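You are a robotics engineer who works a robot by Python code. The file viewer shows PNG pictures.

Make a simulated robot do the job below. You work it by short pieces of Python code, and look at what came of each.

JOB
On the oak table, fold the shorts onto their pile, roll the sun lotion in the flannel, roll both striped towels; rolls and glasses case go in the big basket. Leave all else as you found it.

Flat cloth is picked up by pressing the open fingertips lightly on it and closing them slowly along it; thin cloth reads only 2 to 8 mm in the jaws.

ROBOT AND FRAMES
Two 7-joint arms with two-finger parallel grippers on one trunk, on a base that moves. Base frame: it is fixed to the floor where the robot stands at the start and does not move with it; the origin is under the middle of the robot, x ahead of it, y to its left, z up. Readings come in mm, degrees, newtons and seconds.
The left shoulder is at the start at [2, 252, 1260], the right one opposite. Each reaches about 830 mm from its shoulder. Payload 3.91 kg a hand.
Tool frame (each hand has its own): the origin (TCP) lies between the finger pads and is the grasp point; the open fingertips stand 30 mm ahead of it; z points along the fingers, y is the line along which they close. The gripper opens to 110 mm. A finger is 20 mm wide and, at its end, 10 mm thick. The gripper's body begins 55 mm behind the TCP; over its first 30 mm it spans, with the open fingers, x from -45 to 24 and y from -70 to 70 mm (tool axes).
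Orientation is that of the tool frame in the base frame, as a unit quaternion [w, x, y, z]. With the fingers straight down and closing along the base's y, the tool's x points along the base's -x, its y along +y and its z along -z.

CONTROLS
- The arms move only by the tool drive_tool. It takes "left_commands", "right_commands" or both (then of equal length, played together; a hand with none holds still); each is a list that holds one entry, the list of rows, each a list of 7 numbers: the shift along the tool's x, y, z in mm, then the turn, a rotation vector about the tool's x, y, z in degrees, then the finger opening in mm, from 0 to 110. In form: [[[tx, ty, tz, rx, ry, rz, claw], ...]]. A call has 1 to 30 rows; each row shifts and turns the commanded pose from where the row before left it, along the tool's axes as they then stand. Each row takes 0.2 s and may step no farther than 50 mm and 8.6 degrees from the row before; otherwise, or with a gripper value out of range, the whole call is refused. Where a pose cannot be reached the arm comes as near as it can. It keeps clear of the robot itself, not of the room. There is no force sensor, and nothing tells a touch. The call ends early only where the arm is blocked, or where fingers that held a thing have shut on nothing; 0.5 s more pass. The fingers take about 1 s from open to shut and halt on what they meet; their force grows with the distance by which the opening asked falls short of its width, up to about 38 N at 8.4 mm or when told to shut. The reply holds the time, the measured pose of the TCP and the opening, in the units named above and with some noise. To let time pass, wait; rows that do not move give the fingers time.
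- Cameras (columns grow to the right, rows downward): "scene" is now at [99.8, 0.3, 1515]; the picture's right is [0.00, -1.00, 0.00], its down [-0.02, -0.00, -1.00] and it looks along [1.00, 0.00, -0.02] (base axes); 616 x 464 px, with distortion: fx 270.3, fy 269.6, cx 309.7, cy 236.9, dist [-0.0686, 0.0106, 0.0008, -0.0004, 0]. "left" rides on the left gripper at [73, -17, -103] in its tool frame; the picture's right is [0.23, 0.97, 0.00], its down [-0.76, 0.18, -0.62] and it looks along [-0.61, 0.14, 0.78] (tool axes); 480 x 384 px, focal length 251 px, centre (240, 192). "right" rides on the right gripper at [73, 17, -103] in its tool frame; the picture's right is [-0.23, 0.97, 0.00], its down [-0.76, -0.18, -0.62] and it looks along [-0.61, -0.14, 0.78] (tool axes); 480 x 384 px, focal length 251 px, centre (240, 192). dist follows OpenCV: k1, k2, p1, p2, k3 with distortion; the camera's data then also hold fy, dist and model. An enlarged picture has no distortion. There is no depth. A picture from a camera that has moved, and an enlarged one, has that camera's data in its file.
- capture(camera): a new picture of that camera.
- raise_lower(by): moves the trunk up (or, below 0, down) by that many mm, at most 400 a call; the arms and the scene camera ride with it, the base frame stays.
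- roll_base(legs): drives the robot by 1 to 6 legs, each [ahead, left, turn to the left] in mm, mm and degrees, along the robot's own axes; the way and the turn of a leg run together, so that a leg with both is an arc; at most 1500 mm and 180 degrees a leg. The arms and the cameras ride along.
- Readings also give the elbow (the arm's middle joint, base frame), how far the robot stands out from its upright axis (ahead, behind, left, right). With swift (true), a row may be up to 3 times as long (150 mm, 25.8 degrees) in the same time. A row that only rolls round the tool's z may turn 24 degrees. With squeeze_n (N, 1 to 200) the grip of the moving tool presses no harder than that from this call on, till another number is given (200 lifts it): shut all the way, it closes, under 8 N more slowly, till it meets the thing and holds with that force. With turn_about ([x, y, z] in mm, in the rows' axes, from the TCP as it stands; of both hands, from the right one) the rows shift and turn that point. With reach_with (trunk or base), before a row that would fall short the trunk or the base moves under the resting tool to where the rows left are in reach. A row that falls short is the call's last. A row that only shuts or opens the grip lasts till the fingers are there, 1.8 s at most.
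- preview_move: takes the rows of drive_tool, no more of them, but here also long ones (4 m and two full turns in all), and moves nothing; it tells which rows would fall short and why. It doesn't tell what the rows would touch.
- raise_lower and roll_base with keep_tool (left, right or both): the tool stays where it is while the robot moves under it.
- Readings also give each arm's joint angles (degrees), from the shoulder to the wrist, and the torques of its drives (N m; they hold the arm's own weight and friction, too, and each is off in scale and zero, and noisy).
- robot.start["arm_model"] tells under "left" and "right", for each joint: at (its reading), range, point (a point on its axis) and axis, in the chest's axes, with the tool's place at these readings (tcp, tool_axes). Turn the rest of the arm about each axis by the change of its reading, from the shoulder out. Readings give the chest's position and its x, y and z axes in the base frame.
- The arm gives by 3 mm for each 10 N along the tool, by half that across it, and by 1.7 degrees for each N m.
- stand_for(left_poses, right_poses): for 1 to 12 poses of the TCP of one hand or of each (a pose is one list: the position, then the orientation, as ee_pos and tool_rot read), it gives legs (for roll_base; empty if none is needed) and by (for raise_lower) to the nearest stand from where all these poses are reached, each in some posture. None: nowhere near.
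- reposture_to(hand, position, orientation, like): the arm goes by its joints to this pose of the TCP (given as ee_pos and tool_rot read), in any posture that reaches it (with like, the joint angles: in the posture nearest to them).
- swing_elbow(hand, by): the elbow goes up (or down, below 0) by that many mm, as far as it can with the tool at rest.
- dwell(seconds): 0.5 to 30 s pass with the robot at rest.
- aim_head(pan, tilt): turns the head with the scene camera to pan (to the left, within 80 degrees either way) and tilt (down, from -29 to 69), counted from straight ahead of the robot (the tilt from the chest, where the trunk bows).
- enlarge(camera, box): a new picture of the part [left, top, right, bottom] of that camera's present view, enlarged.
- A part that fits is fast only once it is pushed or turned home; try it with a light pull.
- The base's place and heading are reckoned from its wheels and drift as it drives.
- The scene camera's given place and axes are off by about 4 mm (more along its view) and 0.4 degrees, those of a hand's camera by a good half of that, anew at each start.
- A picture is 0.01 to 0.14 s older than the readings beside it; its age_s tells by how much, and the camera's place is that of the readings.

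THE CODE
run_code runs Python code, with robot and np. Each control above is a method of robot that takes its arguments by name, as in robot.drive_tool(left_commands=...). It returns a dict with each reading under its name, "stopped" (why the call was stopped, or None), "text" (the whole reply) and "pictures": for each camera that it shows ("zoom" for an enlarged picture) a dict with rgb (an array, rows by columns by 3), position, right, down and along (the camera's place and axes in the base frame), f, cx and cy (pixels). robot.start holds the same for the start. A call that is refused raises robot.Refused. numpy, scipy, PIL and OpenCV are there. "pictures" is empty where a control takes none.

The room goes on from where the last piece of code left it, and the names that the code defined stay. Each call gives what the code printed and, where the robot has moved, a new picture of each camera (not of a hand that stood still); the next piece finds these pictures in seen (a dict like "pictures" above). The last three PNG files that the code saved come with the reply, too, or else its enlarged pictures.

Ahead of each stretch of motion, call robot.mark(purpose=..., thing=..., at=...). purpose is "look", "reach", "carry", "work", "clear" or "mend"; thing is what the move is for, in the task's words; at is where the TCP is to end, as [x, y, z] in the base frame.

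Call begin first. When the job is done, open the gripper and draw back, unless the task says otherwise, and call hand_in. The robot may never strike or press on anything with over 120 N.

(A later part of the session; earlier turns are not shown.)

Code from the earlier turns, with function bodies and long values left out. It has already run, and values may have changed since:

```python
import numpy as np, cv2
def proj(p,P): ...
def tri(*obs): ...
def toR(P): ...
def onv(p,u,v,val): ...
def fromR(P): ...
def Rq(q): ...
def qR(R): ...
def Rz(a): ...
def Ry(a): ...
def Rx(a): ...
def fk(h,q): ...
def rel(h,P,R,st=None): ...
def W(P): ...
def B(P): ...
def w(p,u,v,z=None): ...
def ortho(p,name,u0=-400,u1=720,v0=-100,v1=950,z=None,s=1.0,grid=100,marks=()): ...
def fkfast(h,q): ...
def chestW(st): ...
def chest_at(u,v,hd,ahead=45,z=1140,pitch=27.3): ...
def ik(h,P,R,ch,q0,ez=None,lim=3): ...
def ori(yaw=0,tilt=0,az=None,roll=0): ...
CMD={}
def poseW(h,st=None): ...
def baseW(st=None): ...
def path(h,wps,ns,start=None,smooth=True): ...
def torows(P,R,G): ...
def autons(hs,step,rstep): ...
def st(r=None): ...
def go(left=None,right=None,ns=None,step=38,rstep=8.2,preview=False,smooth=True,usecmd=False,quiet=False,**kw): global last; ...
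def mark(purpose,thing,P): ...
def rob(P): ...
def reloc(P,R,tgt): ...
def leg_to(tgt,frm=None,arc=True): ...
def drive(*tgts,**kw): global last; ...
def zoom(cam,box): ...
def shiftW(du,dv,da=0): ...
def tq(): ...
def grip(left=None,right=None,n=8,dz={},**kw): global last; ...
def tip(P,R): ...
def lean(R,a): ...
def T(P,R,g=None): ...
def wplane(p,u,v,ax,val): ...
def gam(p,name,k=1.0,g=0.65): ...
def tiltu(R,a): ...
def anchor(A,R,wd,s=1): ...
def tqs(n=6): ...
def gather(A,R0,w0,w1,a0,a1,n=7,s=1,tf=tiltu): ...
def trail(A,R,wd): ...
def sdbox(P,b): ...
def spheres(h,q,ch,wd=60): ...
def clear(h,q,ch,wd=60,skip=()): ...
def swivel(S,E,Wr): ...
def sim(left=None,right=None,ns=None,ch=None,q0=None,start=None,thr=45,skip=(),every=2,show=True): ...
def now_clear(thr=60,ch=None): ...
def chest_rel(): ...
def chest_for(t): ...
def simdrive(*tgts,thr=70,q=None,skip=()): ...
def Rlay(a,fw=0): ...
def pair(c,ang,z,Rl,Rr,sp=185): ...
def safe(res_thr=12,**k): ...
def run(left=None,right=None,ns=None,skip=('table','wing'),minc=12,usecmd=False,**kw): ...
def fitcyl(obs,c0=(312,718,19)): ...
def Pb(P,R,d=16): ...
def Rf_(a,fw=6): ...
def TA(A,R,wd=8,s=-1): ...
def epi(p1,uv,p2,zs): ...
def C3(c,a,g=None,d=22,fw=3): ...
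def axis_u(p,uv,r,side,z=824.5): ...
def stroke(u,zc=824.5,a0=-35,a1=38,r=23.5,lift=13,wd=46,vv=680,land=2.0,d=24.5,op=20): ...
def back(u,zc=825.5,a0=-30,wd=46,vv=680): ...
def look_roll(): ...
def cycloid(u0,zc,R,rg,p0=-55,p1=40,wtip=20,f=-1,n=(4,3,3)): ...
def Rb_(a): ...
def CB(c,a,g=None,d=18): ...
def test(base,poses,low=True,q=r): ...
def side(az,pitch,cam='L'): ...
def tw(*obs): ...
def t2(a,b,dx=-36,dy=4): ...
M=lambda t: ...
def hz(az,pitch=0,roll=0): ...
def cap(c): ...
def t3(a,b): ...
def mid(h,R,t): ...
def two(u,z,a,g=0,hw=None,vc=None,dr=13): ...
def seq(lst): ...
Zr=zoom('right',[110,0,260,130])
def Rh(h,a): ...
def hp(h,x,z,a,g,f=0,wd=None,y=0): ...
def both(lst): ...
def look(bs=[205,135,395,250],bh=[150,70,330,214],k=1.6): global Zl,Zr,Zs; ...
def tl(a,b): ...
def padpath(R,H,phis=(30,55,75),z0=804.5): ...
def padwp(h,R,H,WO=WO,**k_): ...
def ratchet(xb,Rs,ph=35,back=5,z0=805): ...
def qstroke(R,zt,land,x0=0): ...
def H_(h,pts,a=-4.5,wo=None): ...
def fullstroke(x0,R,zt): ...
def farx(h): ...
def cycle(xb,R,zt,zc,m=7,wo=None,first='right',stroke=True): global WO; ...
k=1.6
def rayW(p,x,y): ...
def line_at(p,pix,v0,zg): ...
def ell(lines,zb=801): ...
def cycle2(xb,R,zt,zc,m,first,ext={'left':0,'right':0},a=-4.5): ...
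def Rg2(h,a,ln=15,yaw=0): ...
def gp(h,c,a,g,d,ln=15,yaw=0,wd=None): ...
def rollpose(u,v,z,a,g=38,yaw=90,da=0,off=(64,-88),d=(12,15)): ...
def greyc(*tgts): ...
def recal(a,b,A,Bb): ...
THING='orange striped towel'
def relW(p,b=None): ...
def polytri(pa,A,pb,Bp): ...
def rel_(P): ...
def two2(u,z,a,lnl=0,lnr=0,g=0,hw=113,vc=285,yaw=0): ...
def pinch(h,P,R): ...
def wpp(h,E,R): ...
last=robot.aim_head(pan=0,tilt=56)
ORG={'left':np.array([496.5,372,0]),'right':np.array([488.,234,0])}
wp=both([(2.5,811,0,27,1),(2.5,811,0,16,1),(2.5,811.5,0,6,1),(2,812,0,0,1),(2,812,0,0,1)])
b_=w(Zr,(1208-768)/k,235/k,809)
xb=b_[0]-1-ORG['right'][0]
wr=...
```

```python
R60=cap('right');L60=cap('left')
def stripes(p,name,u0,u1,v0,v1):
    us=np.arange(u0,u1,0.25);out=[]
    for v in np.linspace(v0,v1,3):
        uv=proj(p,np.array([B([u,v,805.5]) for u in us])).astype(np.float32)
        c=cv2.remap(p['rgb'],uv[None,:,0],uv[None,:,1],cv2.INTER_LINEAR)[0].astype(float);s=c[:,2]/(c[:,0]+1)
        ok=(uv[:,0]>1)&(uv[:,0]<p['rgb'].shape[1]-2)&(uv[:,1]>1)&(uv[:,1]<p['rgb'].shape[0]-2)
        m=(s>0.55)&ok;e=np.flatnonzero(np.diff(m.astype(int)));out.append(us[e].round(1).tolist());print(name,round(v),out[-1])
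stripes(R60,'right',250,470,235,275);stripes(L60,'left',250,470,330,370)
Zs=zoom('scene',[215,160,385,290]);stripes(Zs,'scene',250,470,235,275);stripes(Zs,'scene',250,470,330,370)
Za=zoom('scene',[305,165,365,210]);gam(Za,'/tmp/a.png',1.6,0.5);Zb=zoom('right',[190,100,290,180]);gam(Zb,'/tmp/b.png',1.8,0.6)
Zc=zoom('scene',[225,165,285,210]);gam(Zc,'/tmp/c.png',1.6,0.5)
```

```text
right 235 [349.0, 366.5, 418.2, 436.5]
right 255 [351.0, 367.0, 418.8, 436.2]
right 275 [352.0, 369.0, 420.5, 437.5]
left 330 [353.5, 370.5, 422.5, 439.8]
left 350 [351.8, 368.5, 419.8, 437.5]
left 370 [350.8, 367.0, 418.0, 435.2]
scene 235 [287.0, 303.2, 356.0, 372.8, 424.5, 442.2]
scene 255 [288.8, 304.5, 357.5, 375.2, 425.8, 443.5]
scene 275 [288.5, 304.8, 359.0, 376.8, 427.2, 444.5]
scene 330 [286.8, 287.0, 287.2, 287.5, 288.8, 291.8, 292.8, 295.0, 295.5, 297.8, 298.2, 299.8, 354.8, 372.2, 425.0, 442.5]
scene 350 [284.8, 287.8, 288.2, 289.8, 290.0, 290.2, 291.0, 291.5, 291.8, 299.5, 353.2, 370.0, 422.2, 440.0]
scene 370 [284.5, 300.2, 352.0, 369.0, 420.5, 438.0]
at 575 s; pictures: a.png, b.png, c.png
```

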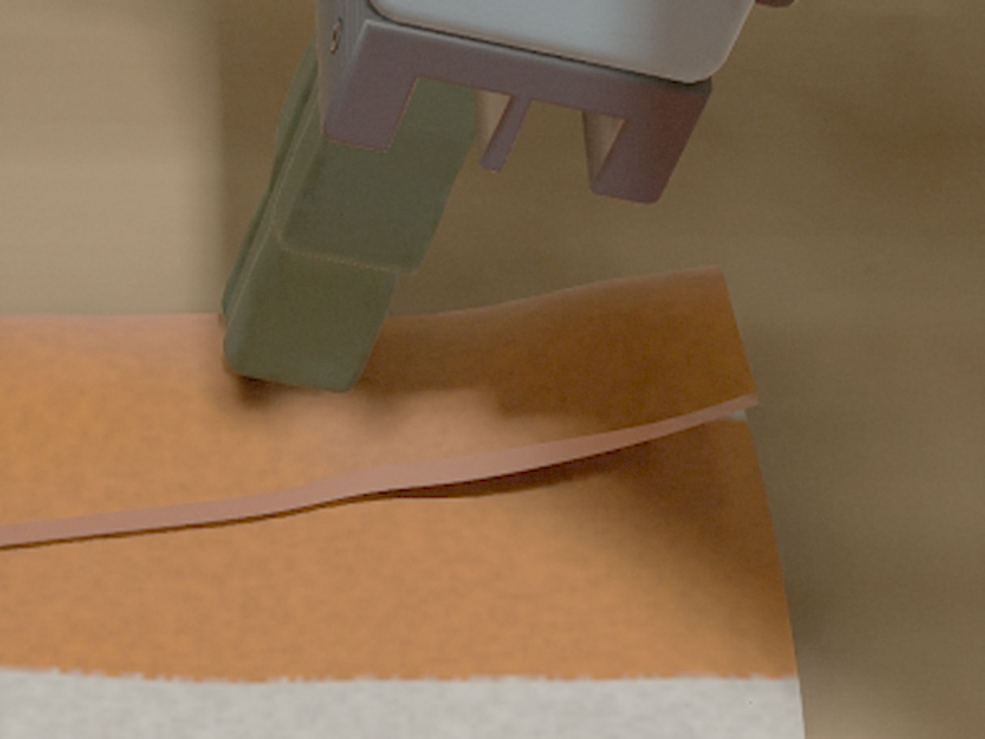

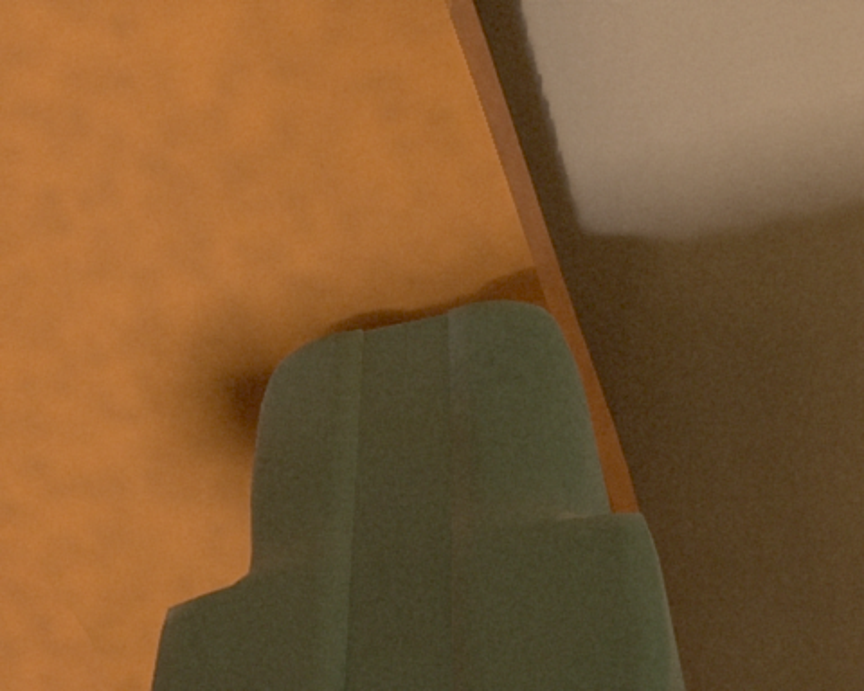

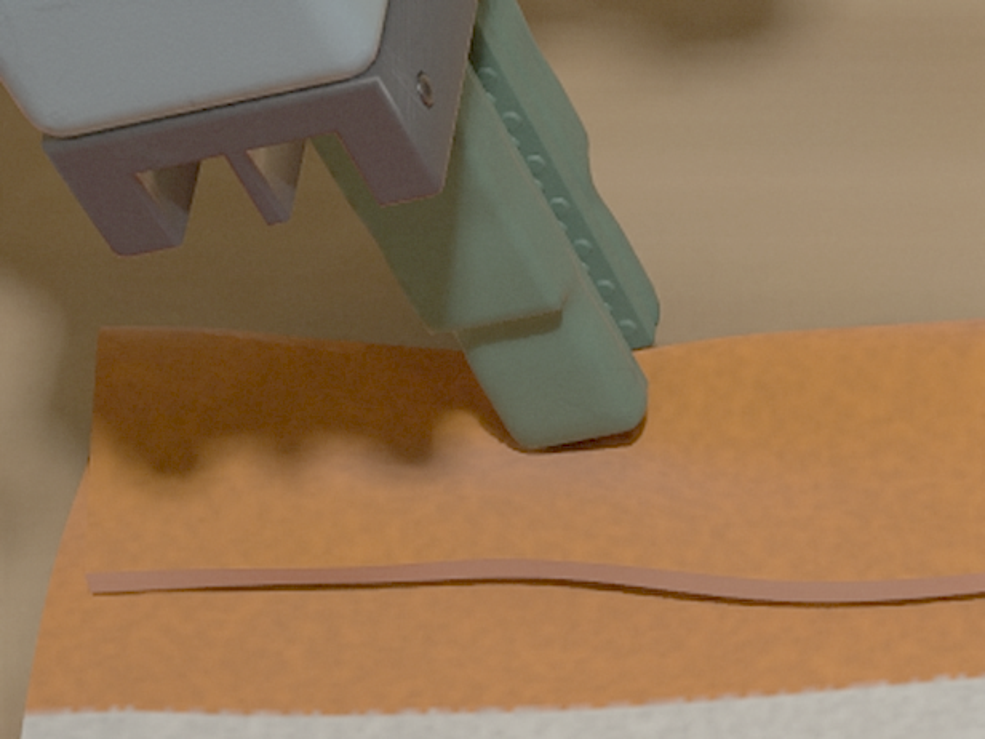

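```python
tg=(-108,262,0)
simdrive(tg)
chn=chest_for(tg)
for a_ in(-14,):
    P,R,g=hp('right',24,803,a_,24,1);q,e,E,Wr=ik('right',P,R,chn,last['right_joint angles']);print(e,q.round(),E,{n:(round(v[0]),v[1]) for n,v in clear('right',q,chn,24,('table',)).items() if v[0]<90})
mark('mend',THING,poseW('right')[0])
old={h:poseW(h)[0] for h in('left','right')}
r=drive(tg,keep_tool='both')
for h in('left','right'):
    print(h,poseW(h)[0]-old[h]);CMD[h]=poseW(h)
look(bs=[190,150,410,315],bh=[130,70,350,246])
```

```text
{('right', 'wshelf'): (65, 'fore', [-108.0, 262.0, 0.0]), ('body', 'table'): (68, [-108.0, 262.0, 0.0])}
0.0006799195694768842 [106.   1. -90.  35. -76.  84. -57.] [ 285.    34.2 1065.1] {'wallB': (89, 'wrist'), 'wshelf': (59, 'fore')}
legs [[53.5, 7.7, -0.0]] took 1.6
 left: p[490.8 382.5 844.2] z[0.0, -0.26, -0.97] y[-1.0, -0.0, -0.0] w 2.9 elbow[240.4 604.  973.9] q[85, 19, -51, 74, 64, -94, 131]
 right: p[497.5 225.5 838. ] z[-0.03, 0.25, -0.97] y[1.0, 0.0, -0.04] w 0.0 elbow[ 284.1  -32.5 1074.1] q[108, 13, -93, 62, -84, 71, -43]
 t 576.4 base [-106.7  263.3   -0.1] chest z 1139.7 stopped None
left [-0.7  0.8  1.6]
right [-0.4  0.6  0.3]
at 576 s; pictures: scene, left, zs.png, zh.png
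```

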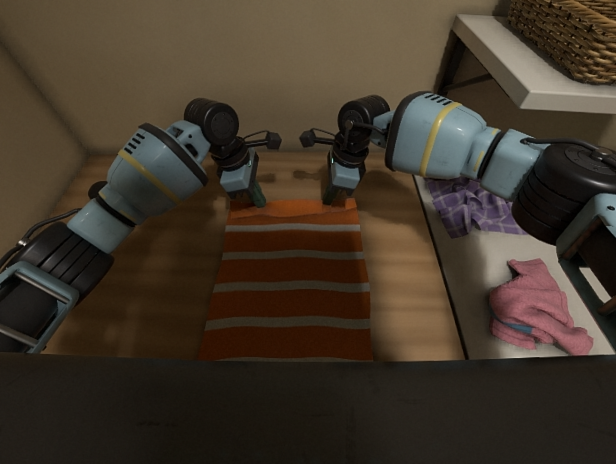

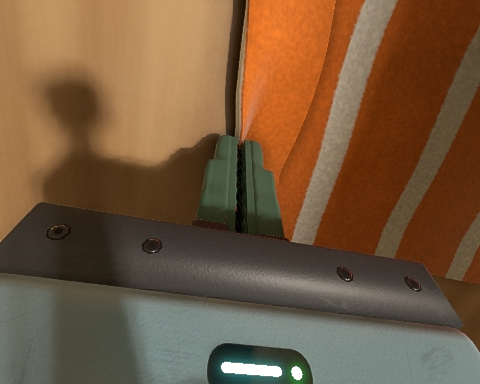

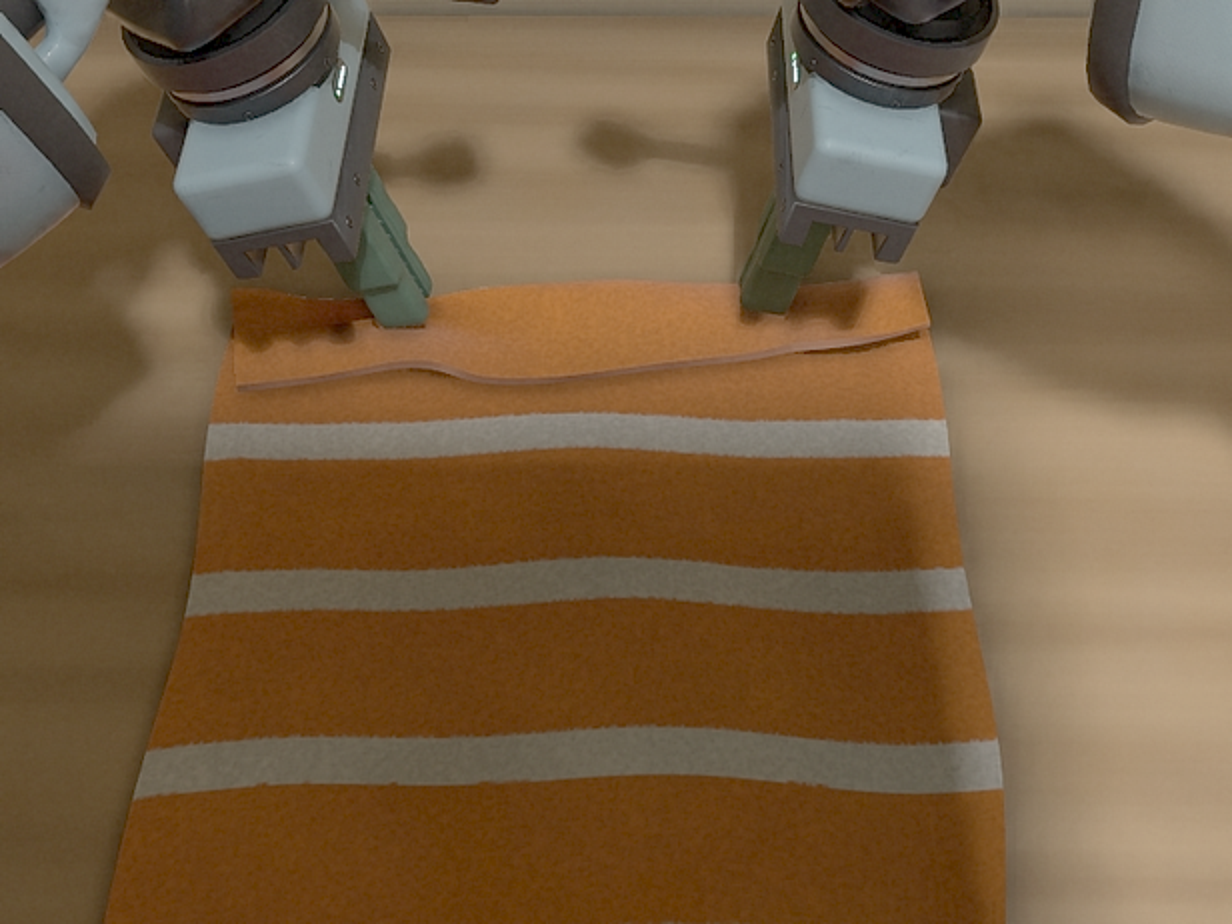

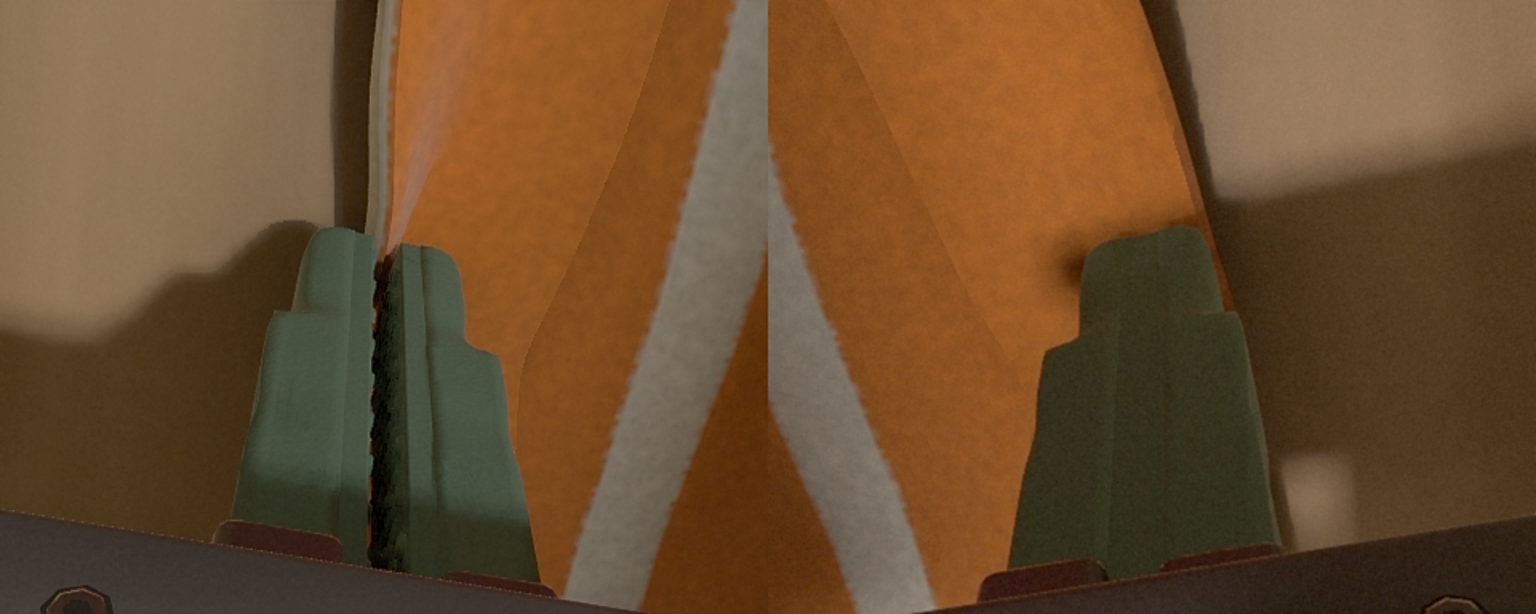

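```python
b_=w(Zr,(1208-768)/k,235/k,808);xb=b_[0]-1-ORG['right'][0];print(b_,xb)
wr=[hp('right',*a) for a in[(xb-10,822,-6,8,1),(xb+4,819,-12,25,1),(xb+2.5,803.5,-13,25,1),(xb+2,803.5,-16,16,1),(xb+2,805,-16,10,1),(xb+1,808,-14,4,1),(xb,810.5,-12,0,1),(xb,810.5,-12,0,1)]]
mark('mend',THING,wr[-1][0])
r=run(right=wr,ns=[1,1,2,2,1,1,1,2],usecmd=True,minc=20,smooth=False)
look(bs=[190,150,410,315],bh=[130,70,350,246])
```

```text
[507.9 239.  808. ] 17.412058059081062
 sim right {'wshelf': (31, 'fore', 1)}
[1, 1, 2, 2, 1, 1, 1, 2] every row is in reach
right err [ 0.8 -0.7 -0.1] 0.4
 left: p[489.9 382.4 845.2] z[0.0, -0.26, -0.97] y[-1.0, -0.0, -0.0] w 2.9 elbow[239.2 604.5 974.1] q[85, 19, -51, 74, 64, -94, 131]
 right: p[511.3 225.5 838.5] z[-0.21, 0.26, -0.94] y[0.98, -0.0, -0.21] w 0.0 elbow[ 285.8   25.9 1069.1] q[107, 3, -90, 38, -76, 82, -56]
 t 580.0 base [-107.1  263.2   -0.1] chest z 1139.7 stopped None
at 580 s; pictures: scene, right, zs.png, zh.png
```

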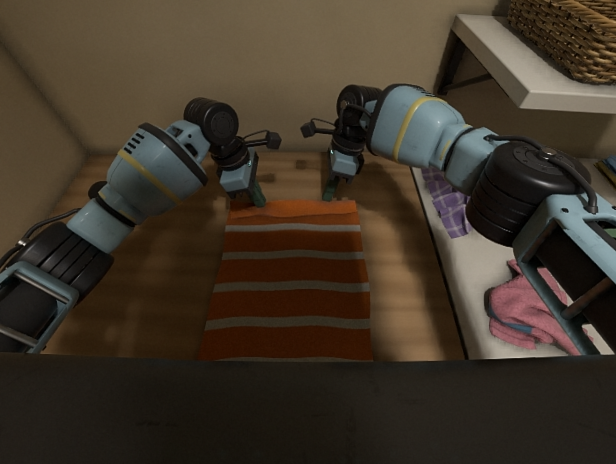

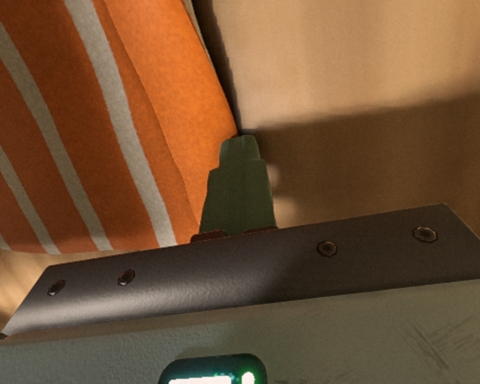

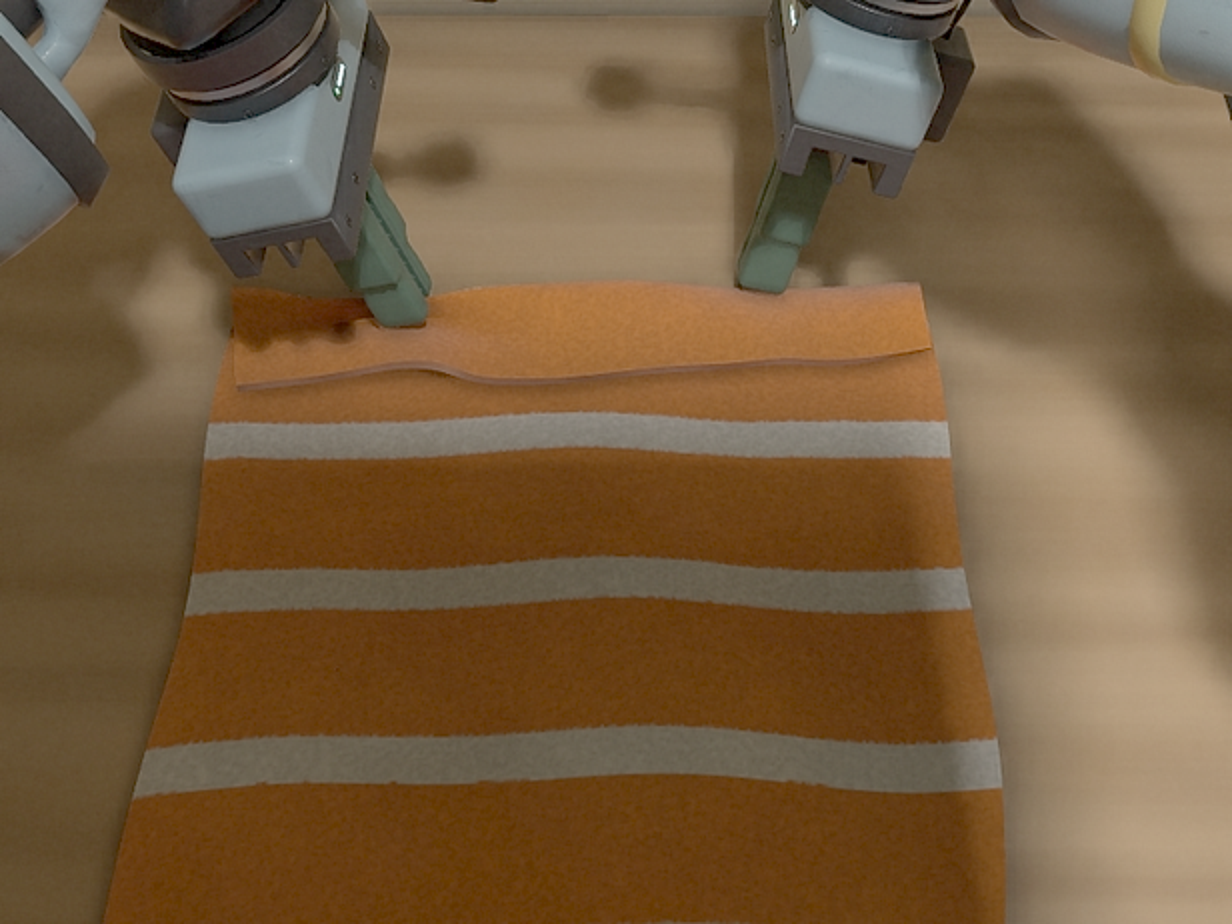

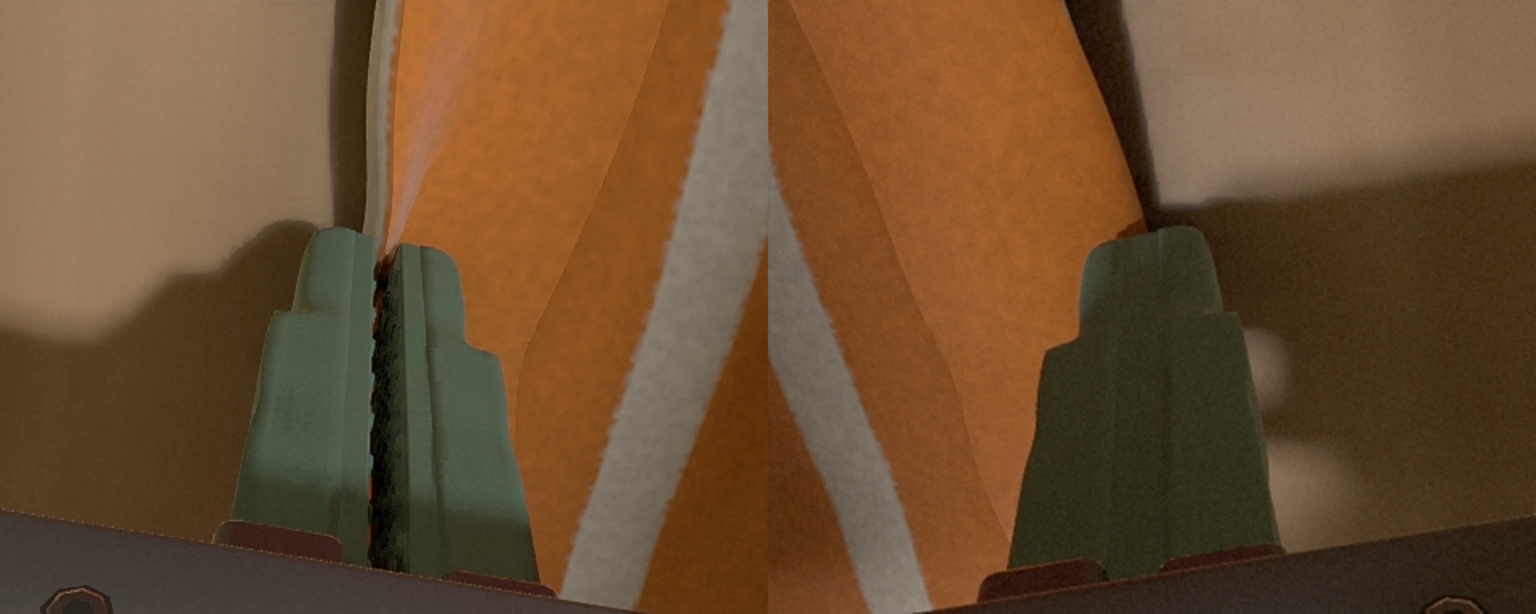

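```python
b_=w(Zr,(1146-768)/k,232/k,809);xb=b_[0]-1-ORG['right'][0];print(b_,xb)
xn=xb-22
wr=[hp('right',*a) for a in[(xb-2,822,-8,8,0),(xn,822,-5,27,-1),(xn,804.5,-5,27,-1),(xn,804.5,-5,27,-1)]]
mark('mend',THING,wr[-1][0])
r=run(right=wr,ns=[1,2,2,1],usecmd=True,minc=20,smooth=False)
look(bs=[280,170,380,245],bh=[130,70,350,246])
```

```text
[506.6 242.1 809. ] 16.101149306660716
 sim right {'wshelf': (31, 'fore', 3)}
[1, 2, 2, 1] every row is in reach
right err [0.4 0.1 3.6] 0.2
 left: p[489.5 382.5 845.3] z[0.01, -0.26, -0.97] y[-1.0, -0.0, -0.0] w 2.9 elbow[239.2 604.5 974.1] q[85, 19, -51, 74, 64, -94, 131]
 right: p[500.  226.4 835. ] z[-0.09, 0.26, -0.96] y[1.0, 0.0, -0.09] w 27.3 elbow[ 284.5  -19.3 1069.9] q[107, 11, -92, 56, -81, 74, -47]
 t 581.3 base [-107.1  263.2   -0.1] chest z 1139.9 stopped None
at 581 s; pictures: scene, right, zs.png, zh.png
```

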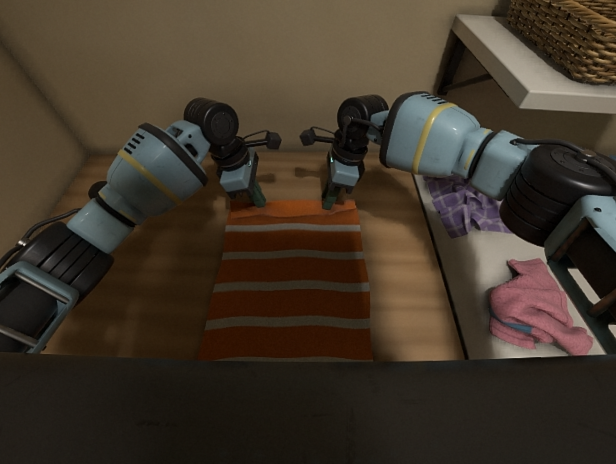

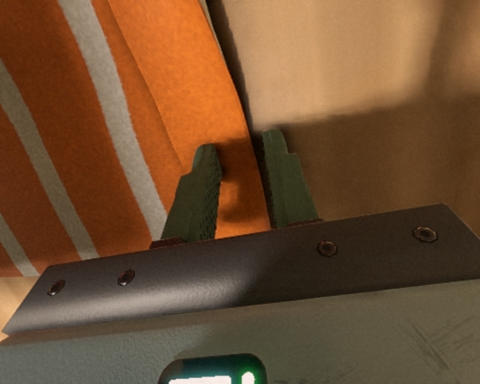

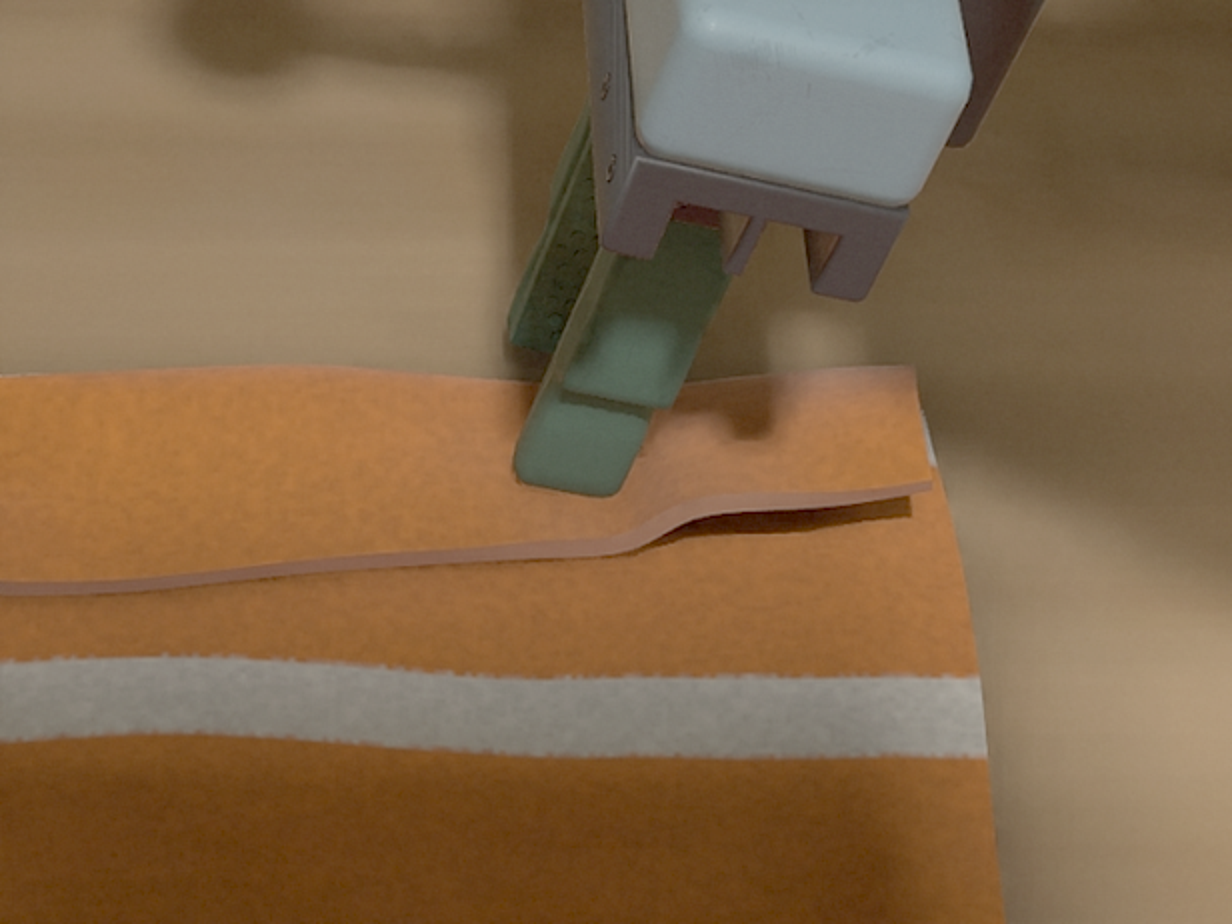

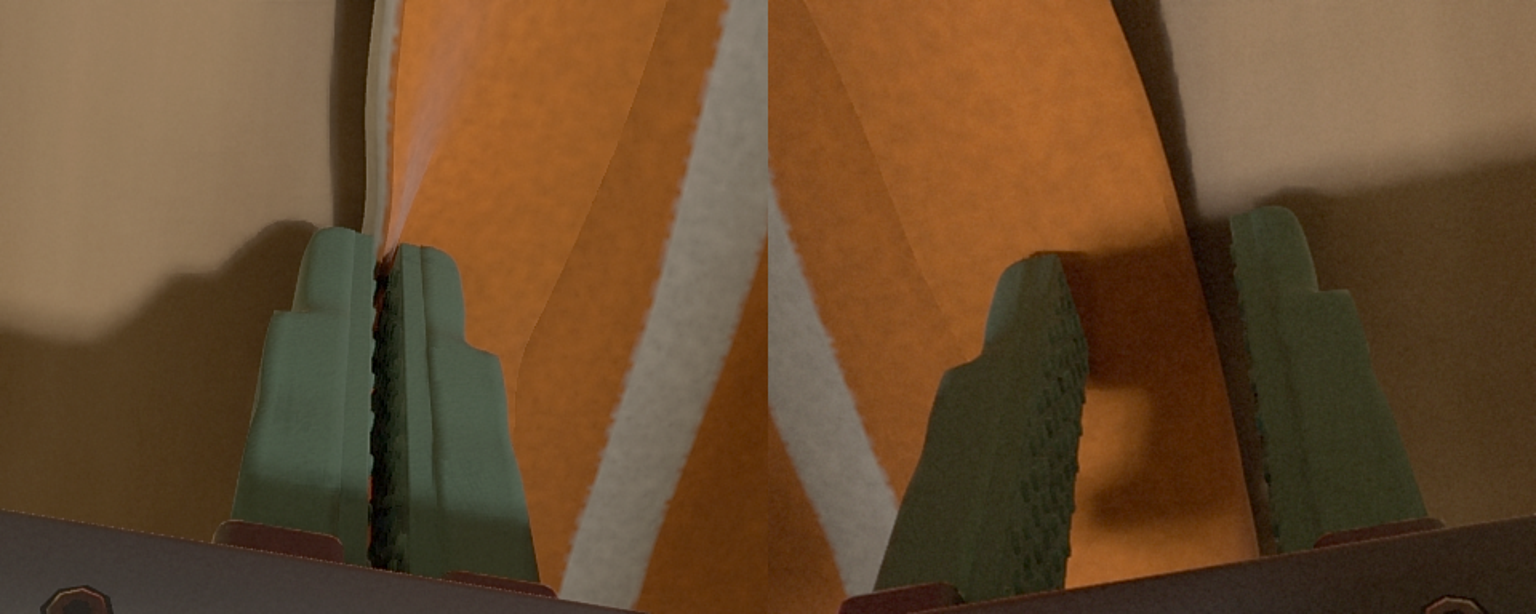

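```python
wr=[hp('right',*a) for a in[(xn,805,-5,18,-1),(xn,805.5,-2,12,-1),(xn,806,2,6,-1),(xn,807,3,0,-1),(xn,807,3,0,-1)]]
r=run(right=wr,ns=[2,2,2,1,3],usecmd=True,minc=20,smooth=False)
look(bs=[280,170,380,245],bh=[130,70,350,246])
```

```text
sim right {'wshelf': (32, 'fore', 10)}
[2, 2, 2, 1, 3] every row is in reach
right err [0.6 0.3 2.3] 0.2
 left: p[489.7 382.5 845.3] z[0.01, -0.26, -0.97] y[-1.0, -0.0, -0.0] w 2.9 elbow[239.2 604.5 974.1] q[85, 19, -51, 74, 64, -94, 131]
 right: p[485.2 226.6 837.6] z[0.05, 0.26, -0.96] y[1.0, -0.0, 0.05] w 0.0 elbow[ 280.9  -55.4 1076. ] q[108, 17, -95, 72, -89, 66, -36]
 t 583.4 base [-107.1  263.2   -0.1] chest z 1139.8 stopped None
at 583 s; pictures: scene, right, zs.png, zh.png
```

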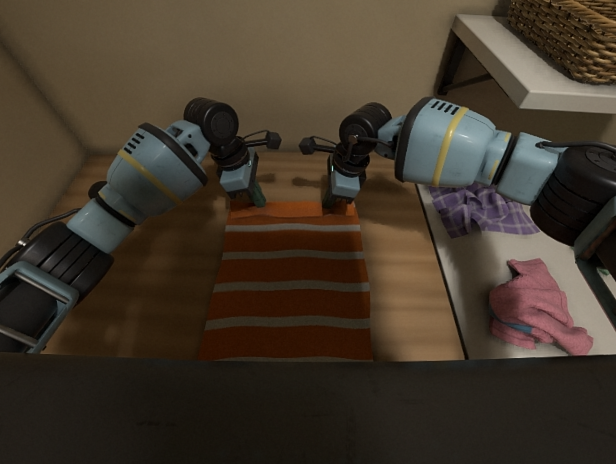

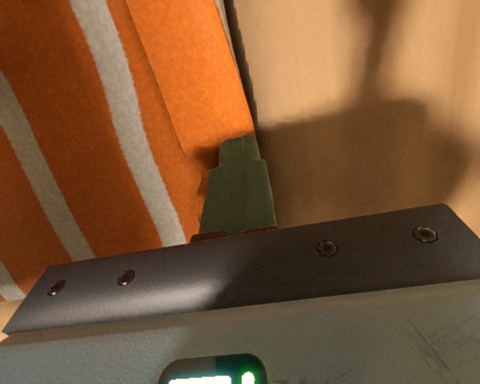

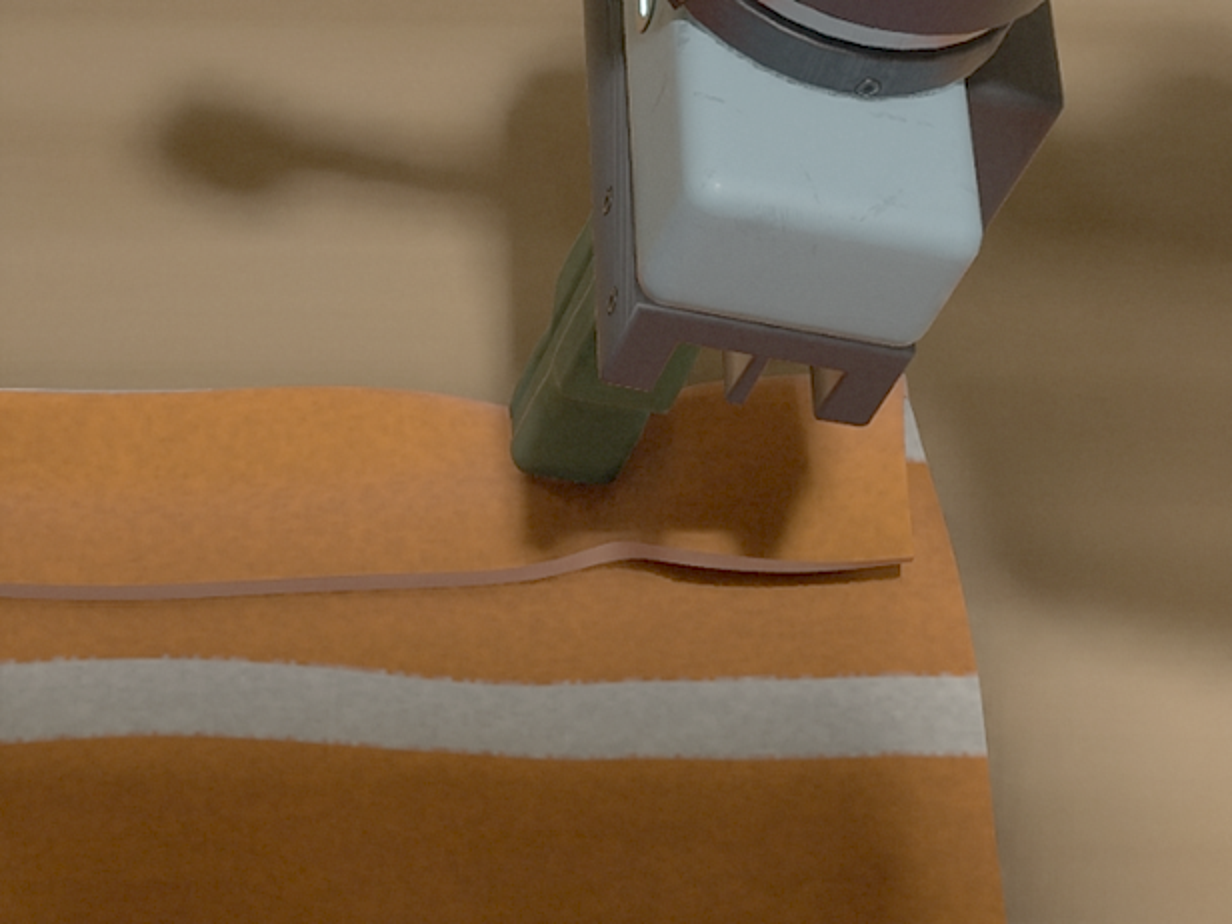

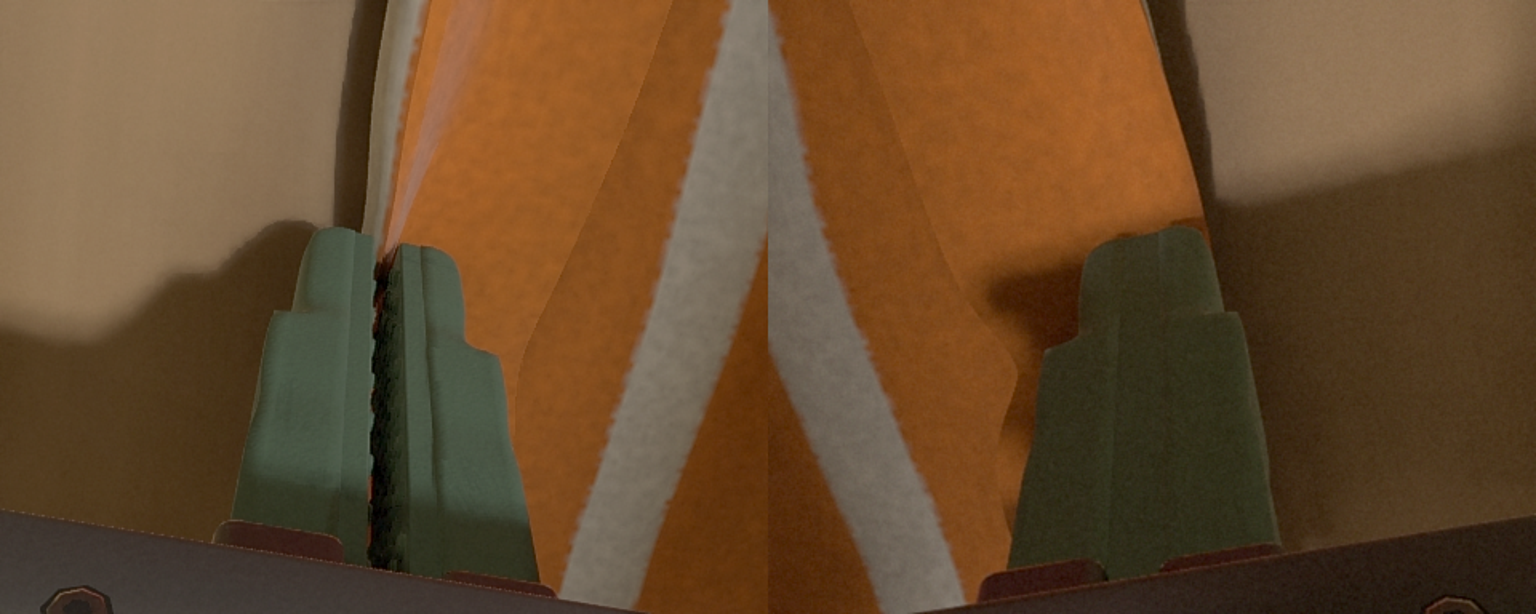

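```python
print('crease',[w(Zs,x/2,y/2,814).round(1).tolist() for x,y in[(470,402),(700,385),(760,378)]],'edge',[w(Zs,x/2,y/2,810).round(1).tolist() for x,y in[(470,578),(700,560),(760,567)]])
print('by hand cam',w(Zr,(1205-768)/k,235/k,807),w(Zr,(965-768)/k,300/k,809))
def hq(u,v,z,a,g,f,ln=0,h='right',wd=None):
    R=Rg2(h,a,ln);sg=1 if h=='left' else -1;wd=max(g,5) if wd is None else wd
    return (anchor([u,v,z],R,wd,-sg*f),R,g)
un=474.
wr=[hq(485,232,824,0,8,0,12),hq(un,203,826,-9,30,-1,3),hq(un,202,812,-10,30,-1)]
r=run(right=wr,ns=[1,2,1],usecmd=True,minc=15,smooth=False)
look(bs=[280,170,380,245],bh=[130,70,350,246])
```

```text
crease [[500.1, 244.7, 814.0], [504.4, 200.4, 814.0], [506.1, 188.8, 814.0]] edge [[460.4, 245.3, 810.0], [464.7, 202.4, 810.0], [463.0, 191.3, 810.0]]
by hand cam [497.4 240.1 807. ] [454.9 238.7 809. ]
 sim right {'wshelf': (29, 'fore', 1)}
[1, 2, 1] every row is in reach
right err [ 0.2 -0.6  0.3] 0.2
 left: p[489.8 382.2 845.4] z[0.0, -0.26, -0.97] y[-1.0, -0.0, -0.0] w 2.9 elbow[239.2 604.5 974.1] q[85, 19, -51, 74, 64, -94, 131]
 right: p[494.2 201.4 839.2] z[-0.17, 0.0, -0.98] y[0.98, 0.0, -0.17] w 29.6 elbow[ 289.    14.9 1083.9] q[110, 5, -98, 48, -83, 86, -48]
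 t 584.7 base [-107.1  263.2   -0.1] chest z 1139.8 stopped None
at 585 s; pictures: scene, right, zs.png, zh.png
```

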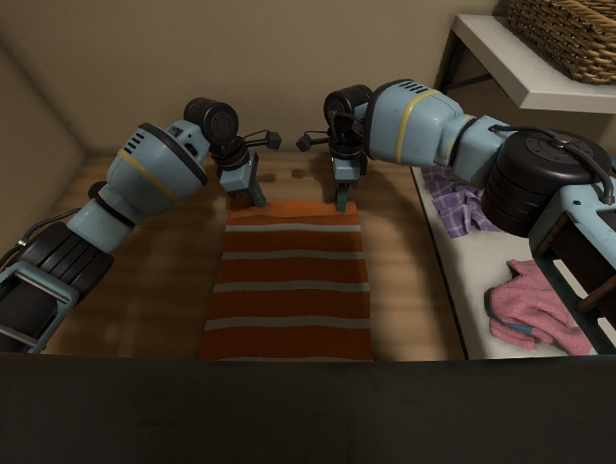

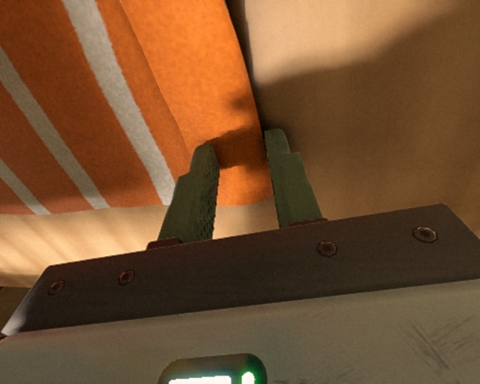

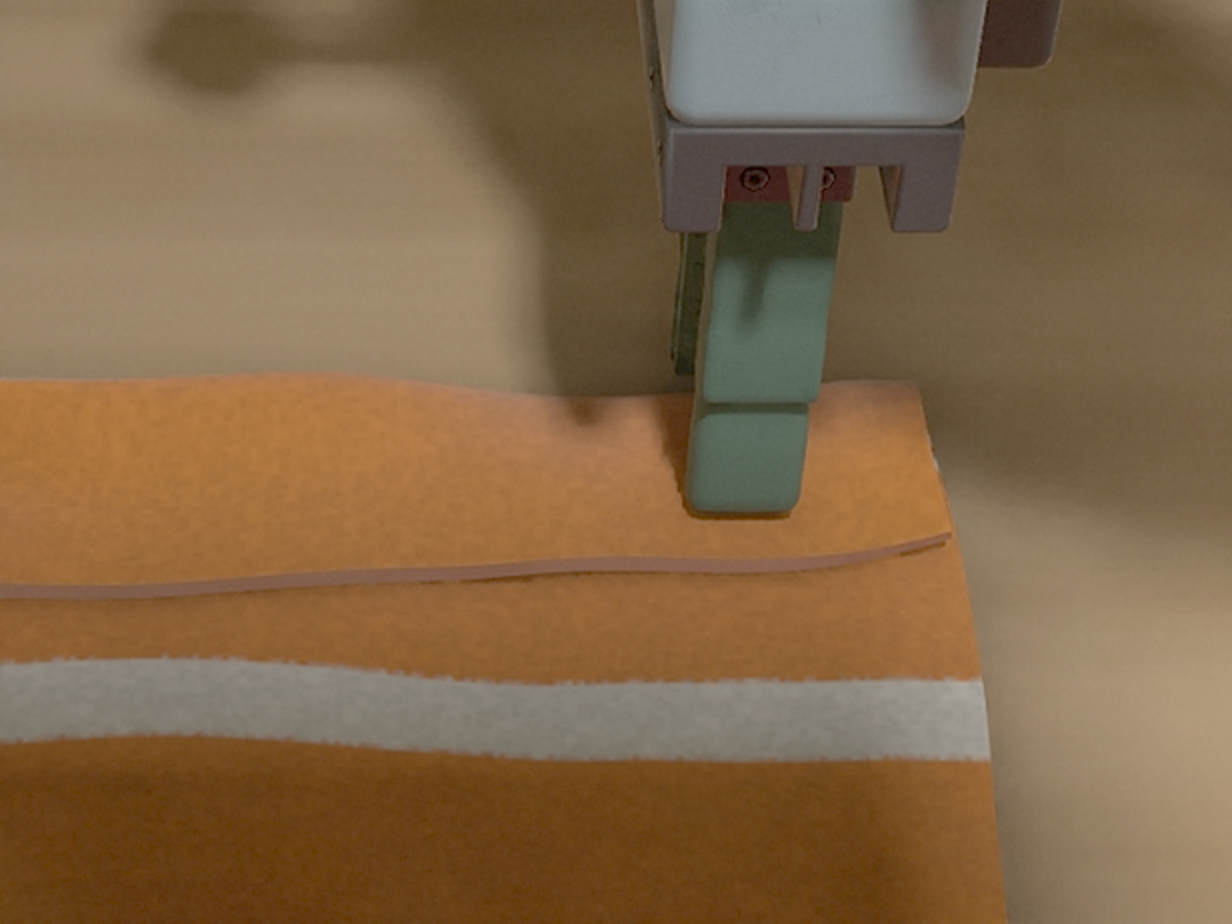

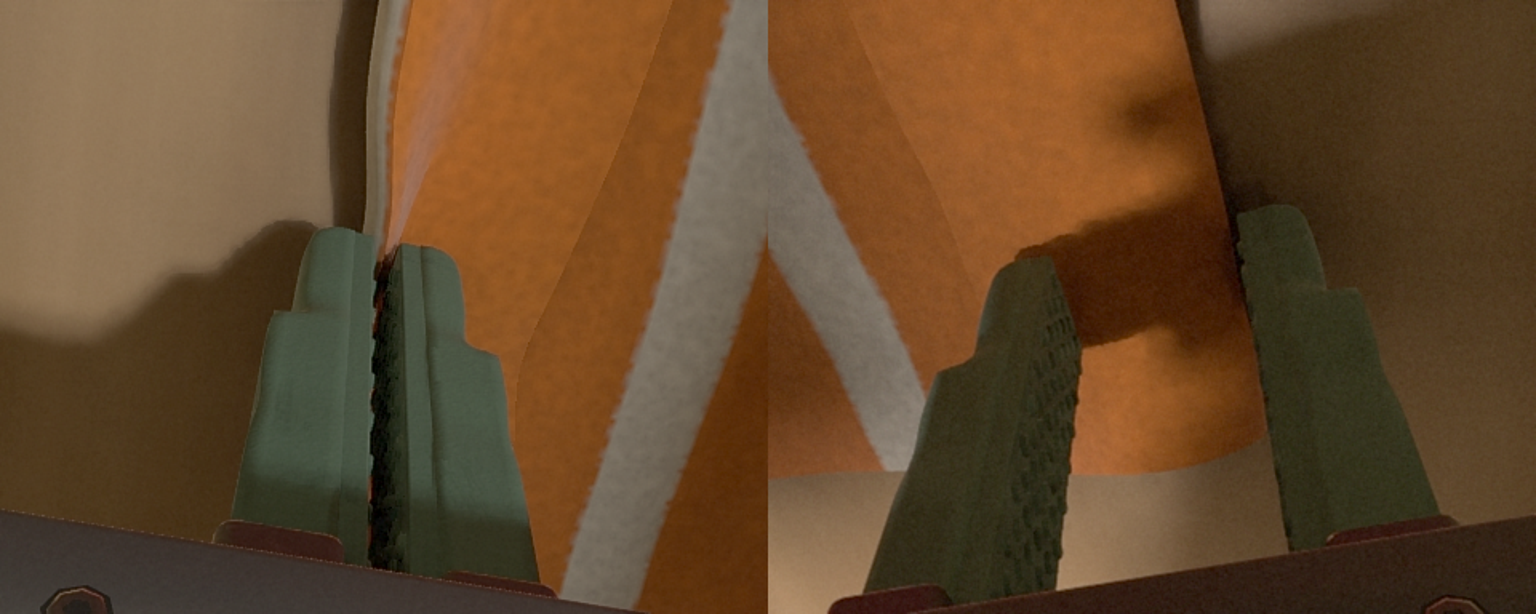

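```python
un=475.5
wr=[hq(un,202,802.5,-10,30,-1),hq(un,202,802.5,-10,30,-1),hq(un,202,802.5,-13,23,-1),hq(un,202,802.5,-15,18,-1)]
r=run(right=wr,ns=[2,1,2,2],usecmd=True,minc=15,smooth=False)
look(bs=[280,170,380,245],bh=[130,70,350,246])
```

```text
sim right {}
[2, 1, 2, 2] every row is in reach
right err [ 2.8 -0.2  4.5] 0.7
 left: p[489.8 382.3 845.2] z[0.0, -0.26, -0.97] y[-1.0, -0.0, -0.0] w 2.9 elbow[239.2 604.5 974.1] q[85, 19, -51, 74, 64, -94, 131]
 right: p[494.8 201.8 833.6] z[-0.25, 0.0, -0.97] y[0.97, 0.0, -0.25] w 18.3 elbow[ 287.1   38.9 1076.9] q[109, 1, -97, 38, -81, 90, -53]
 t 586.2 base [-107.1  263.2   -0.1] chest z 1139.8 stopped None
at 586 s; pictures: scene, right, zs.png, zh.png
```

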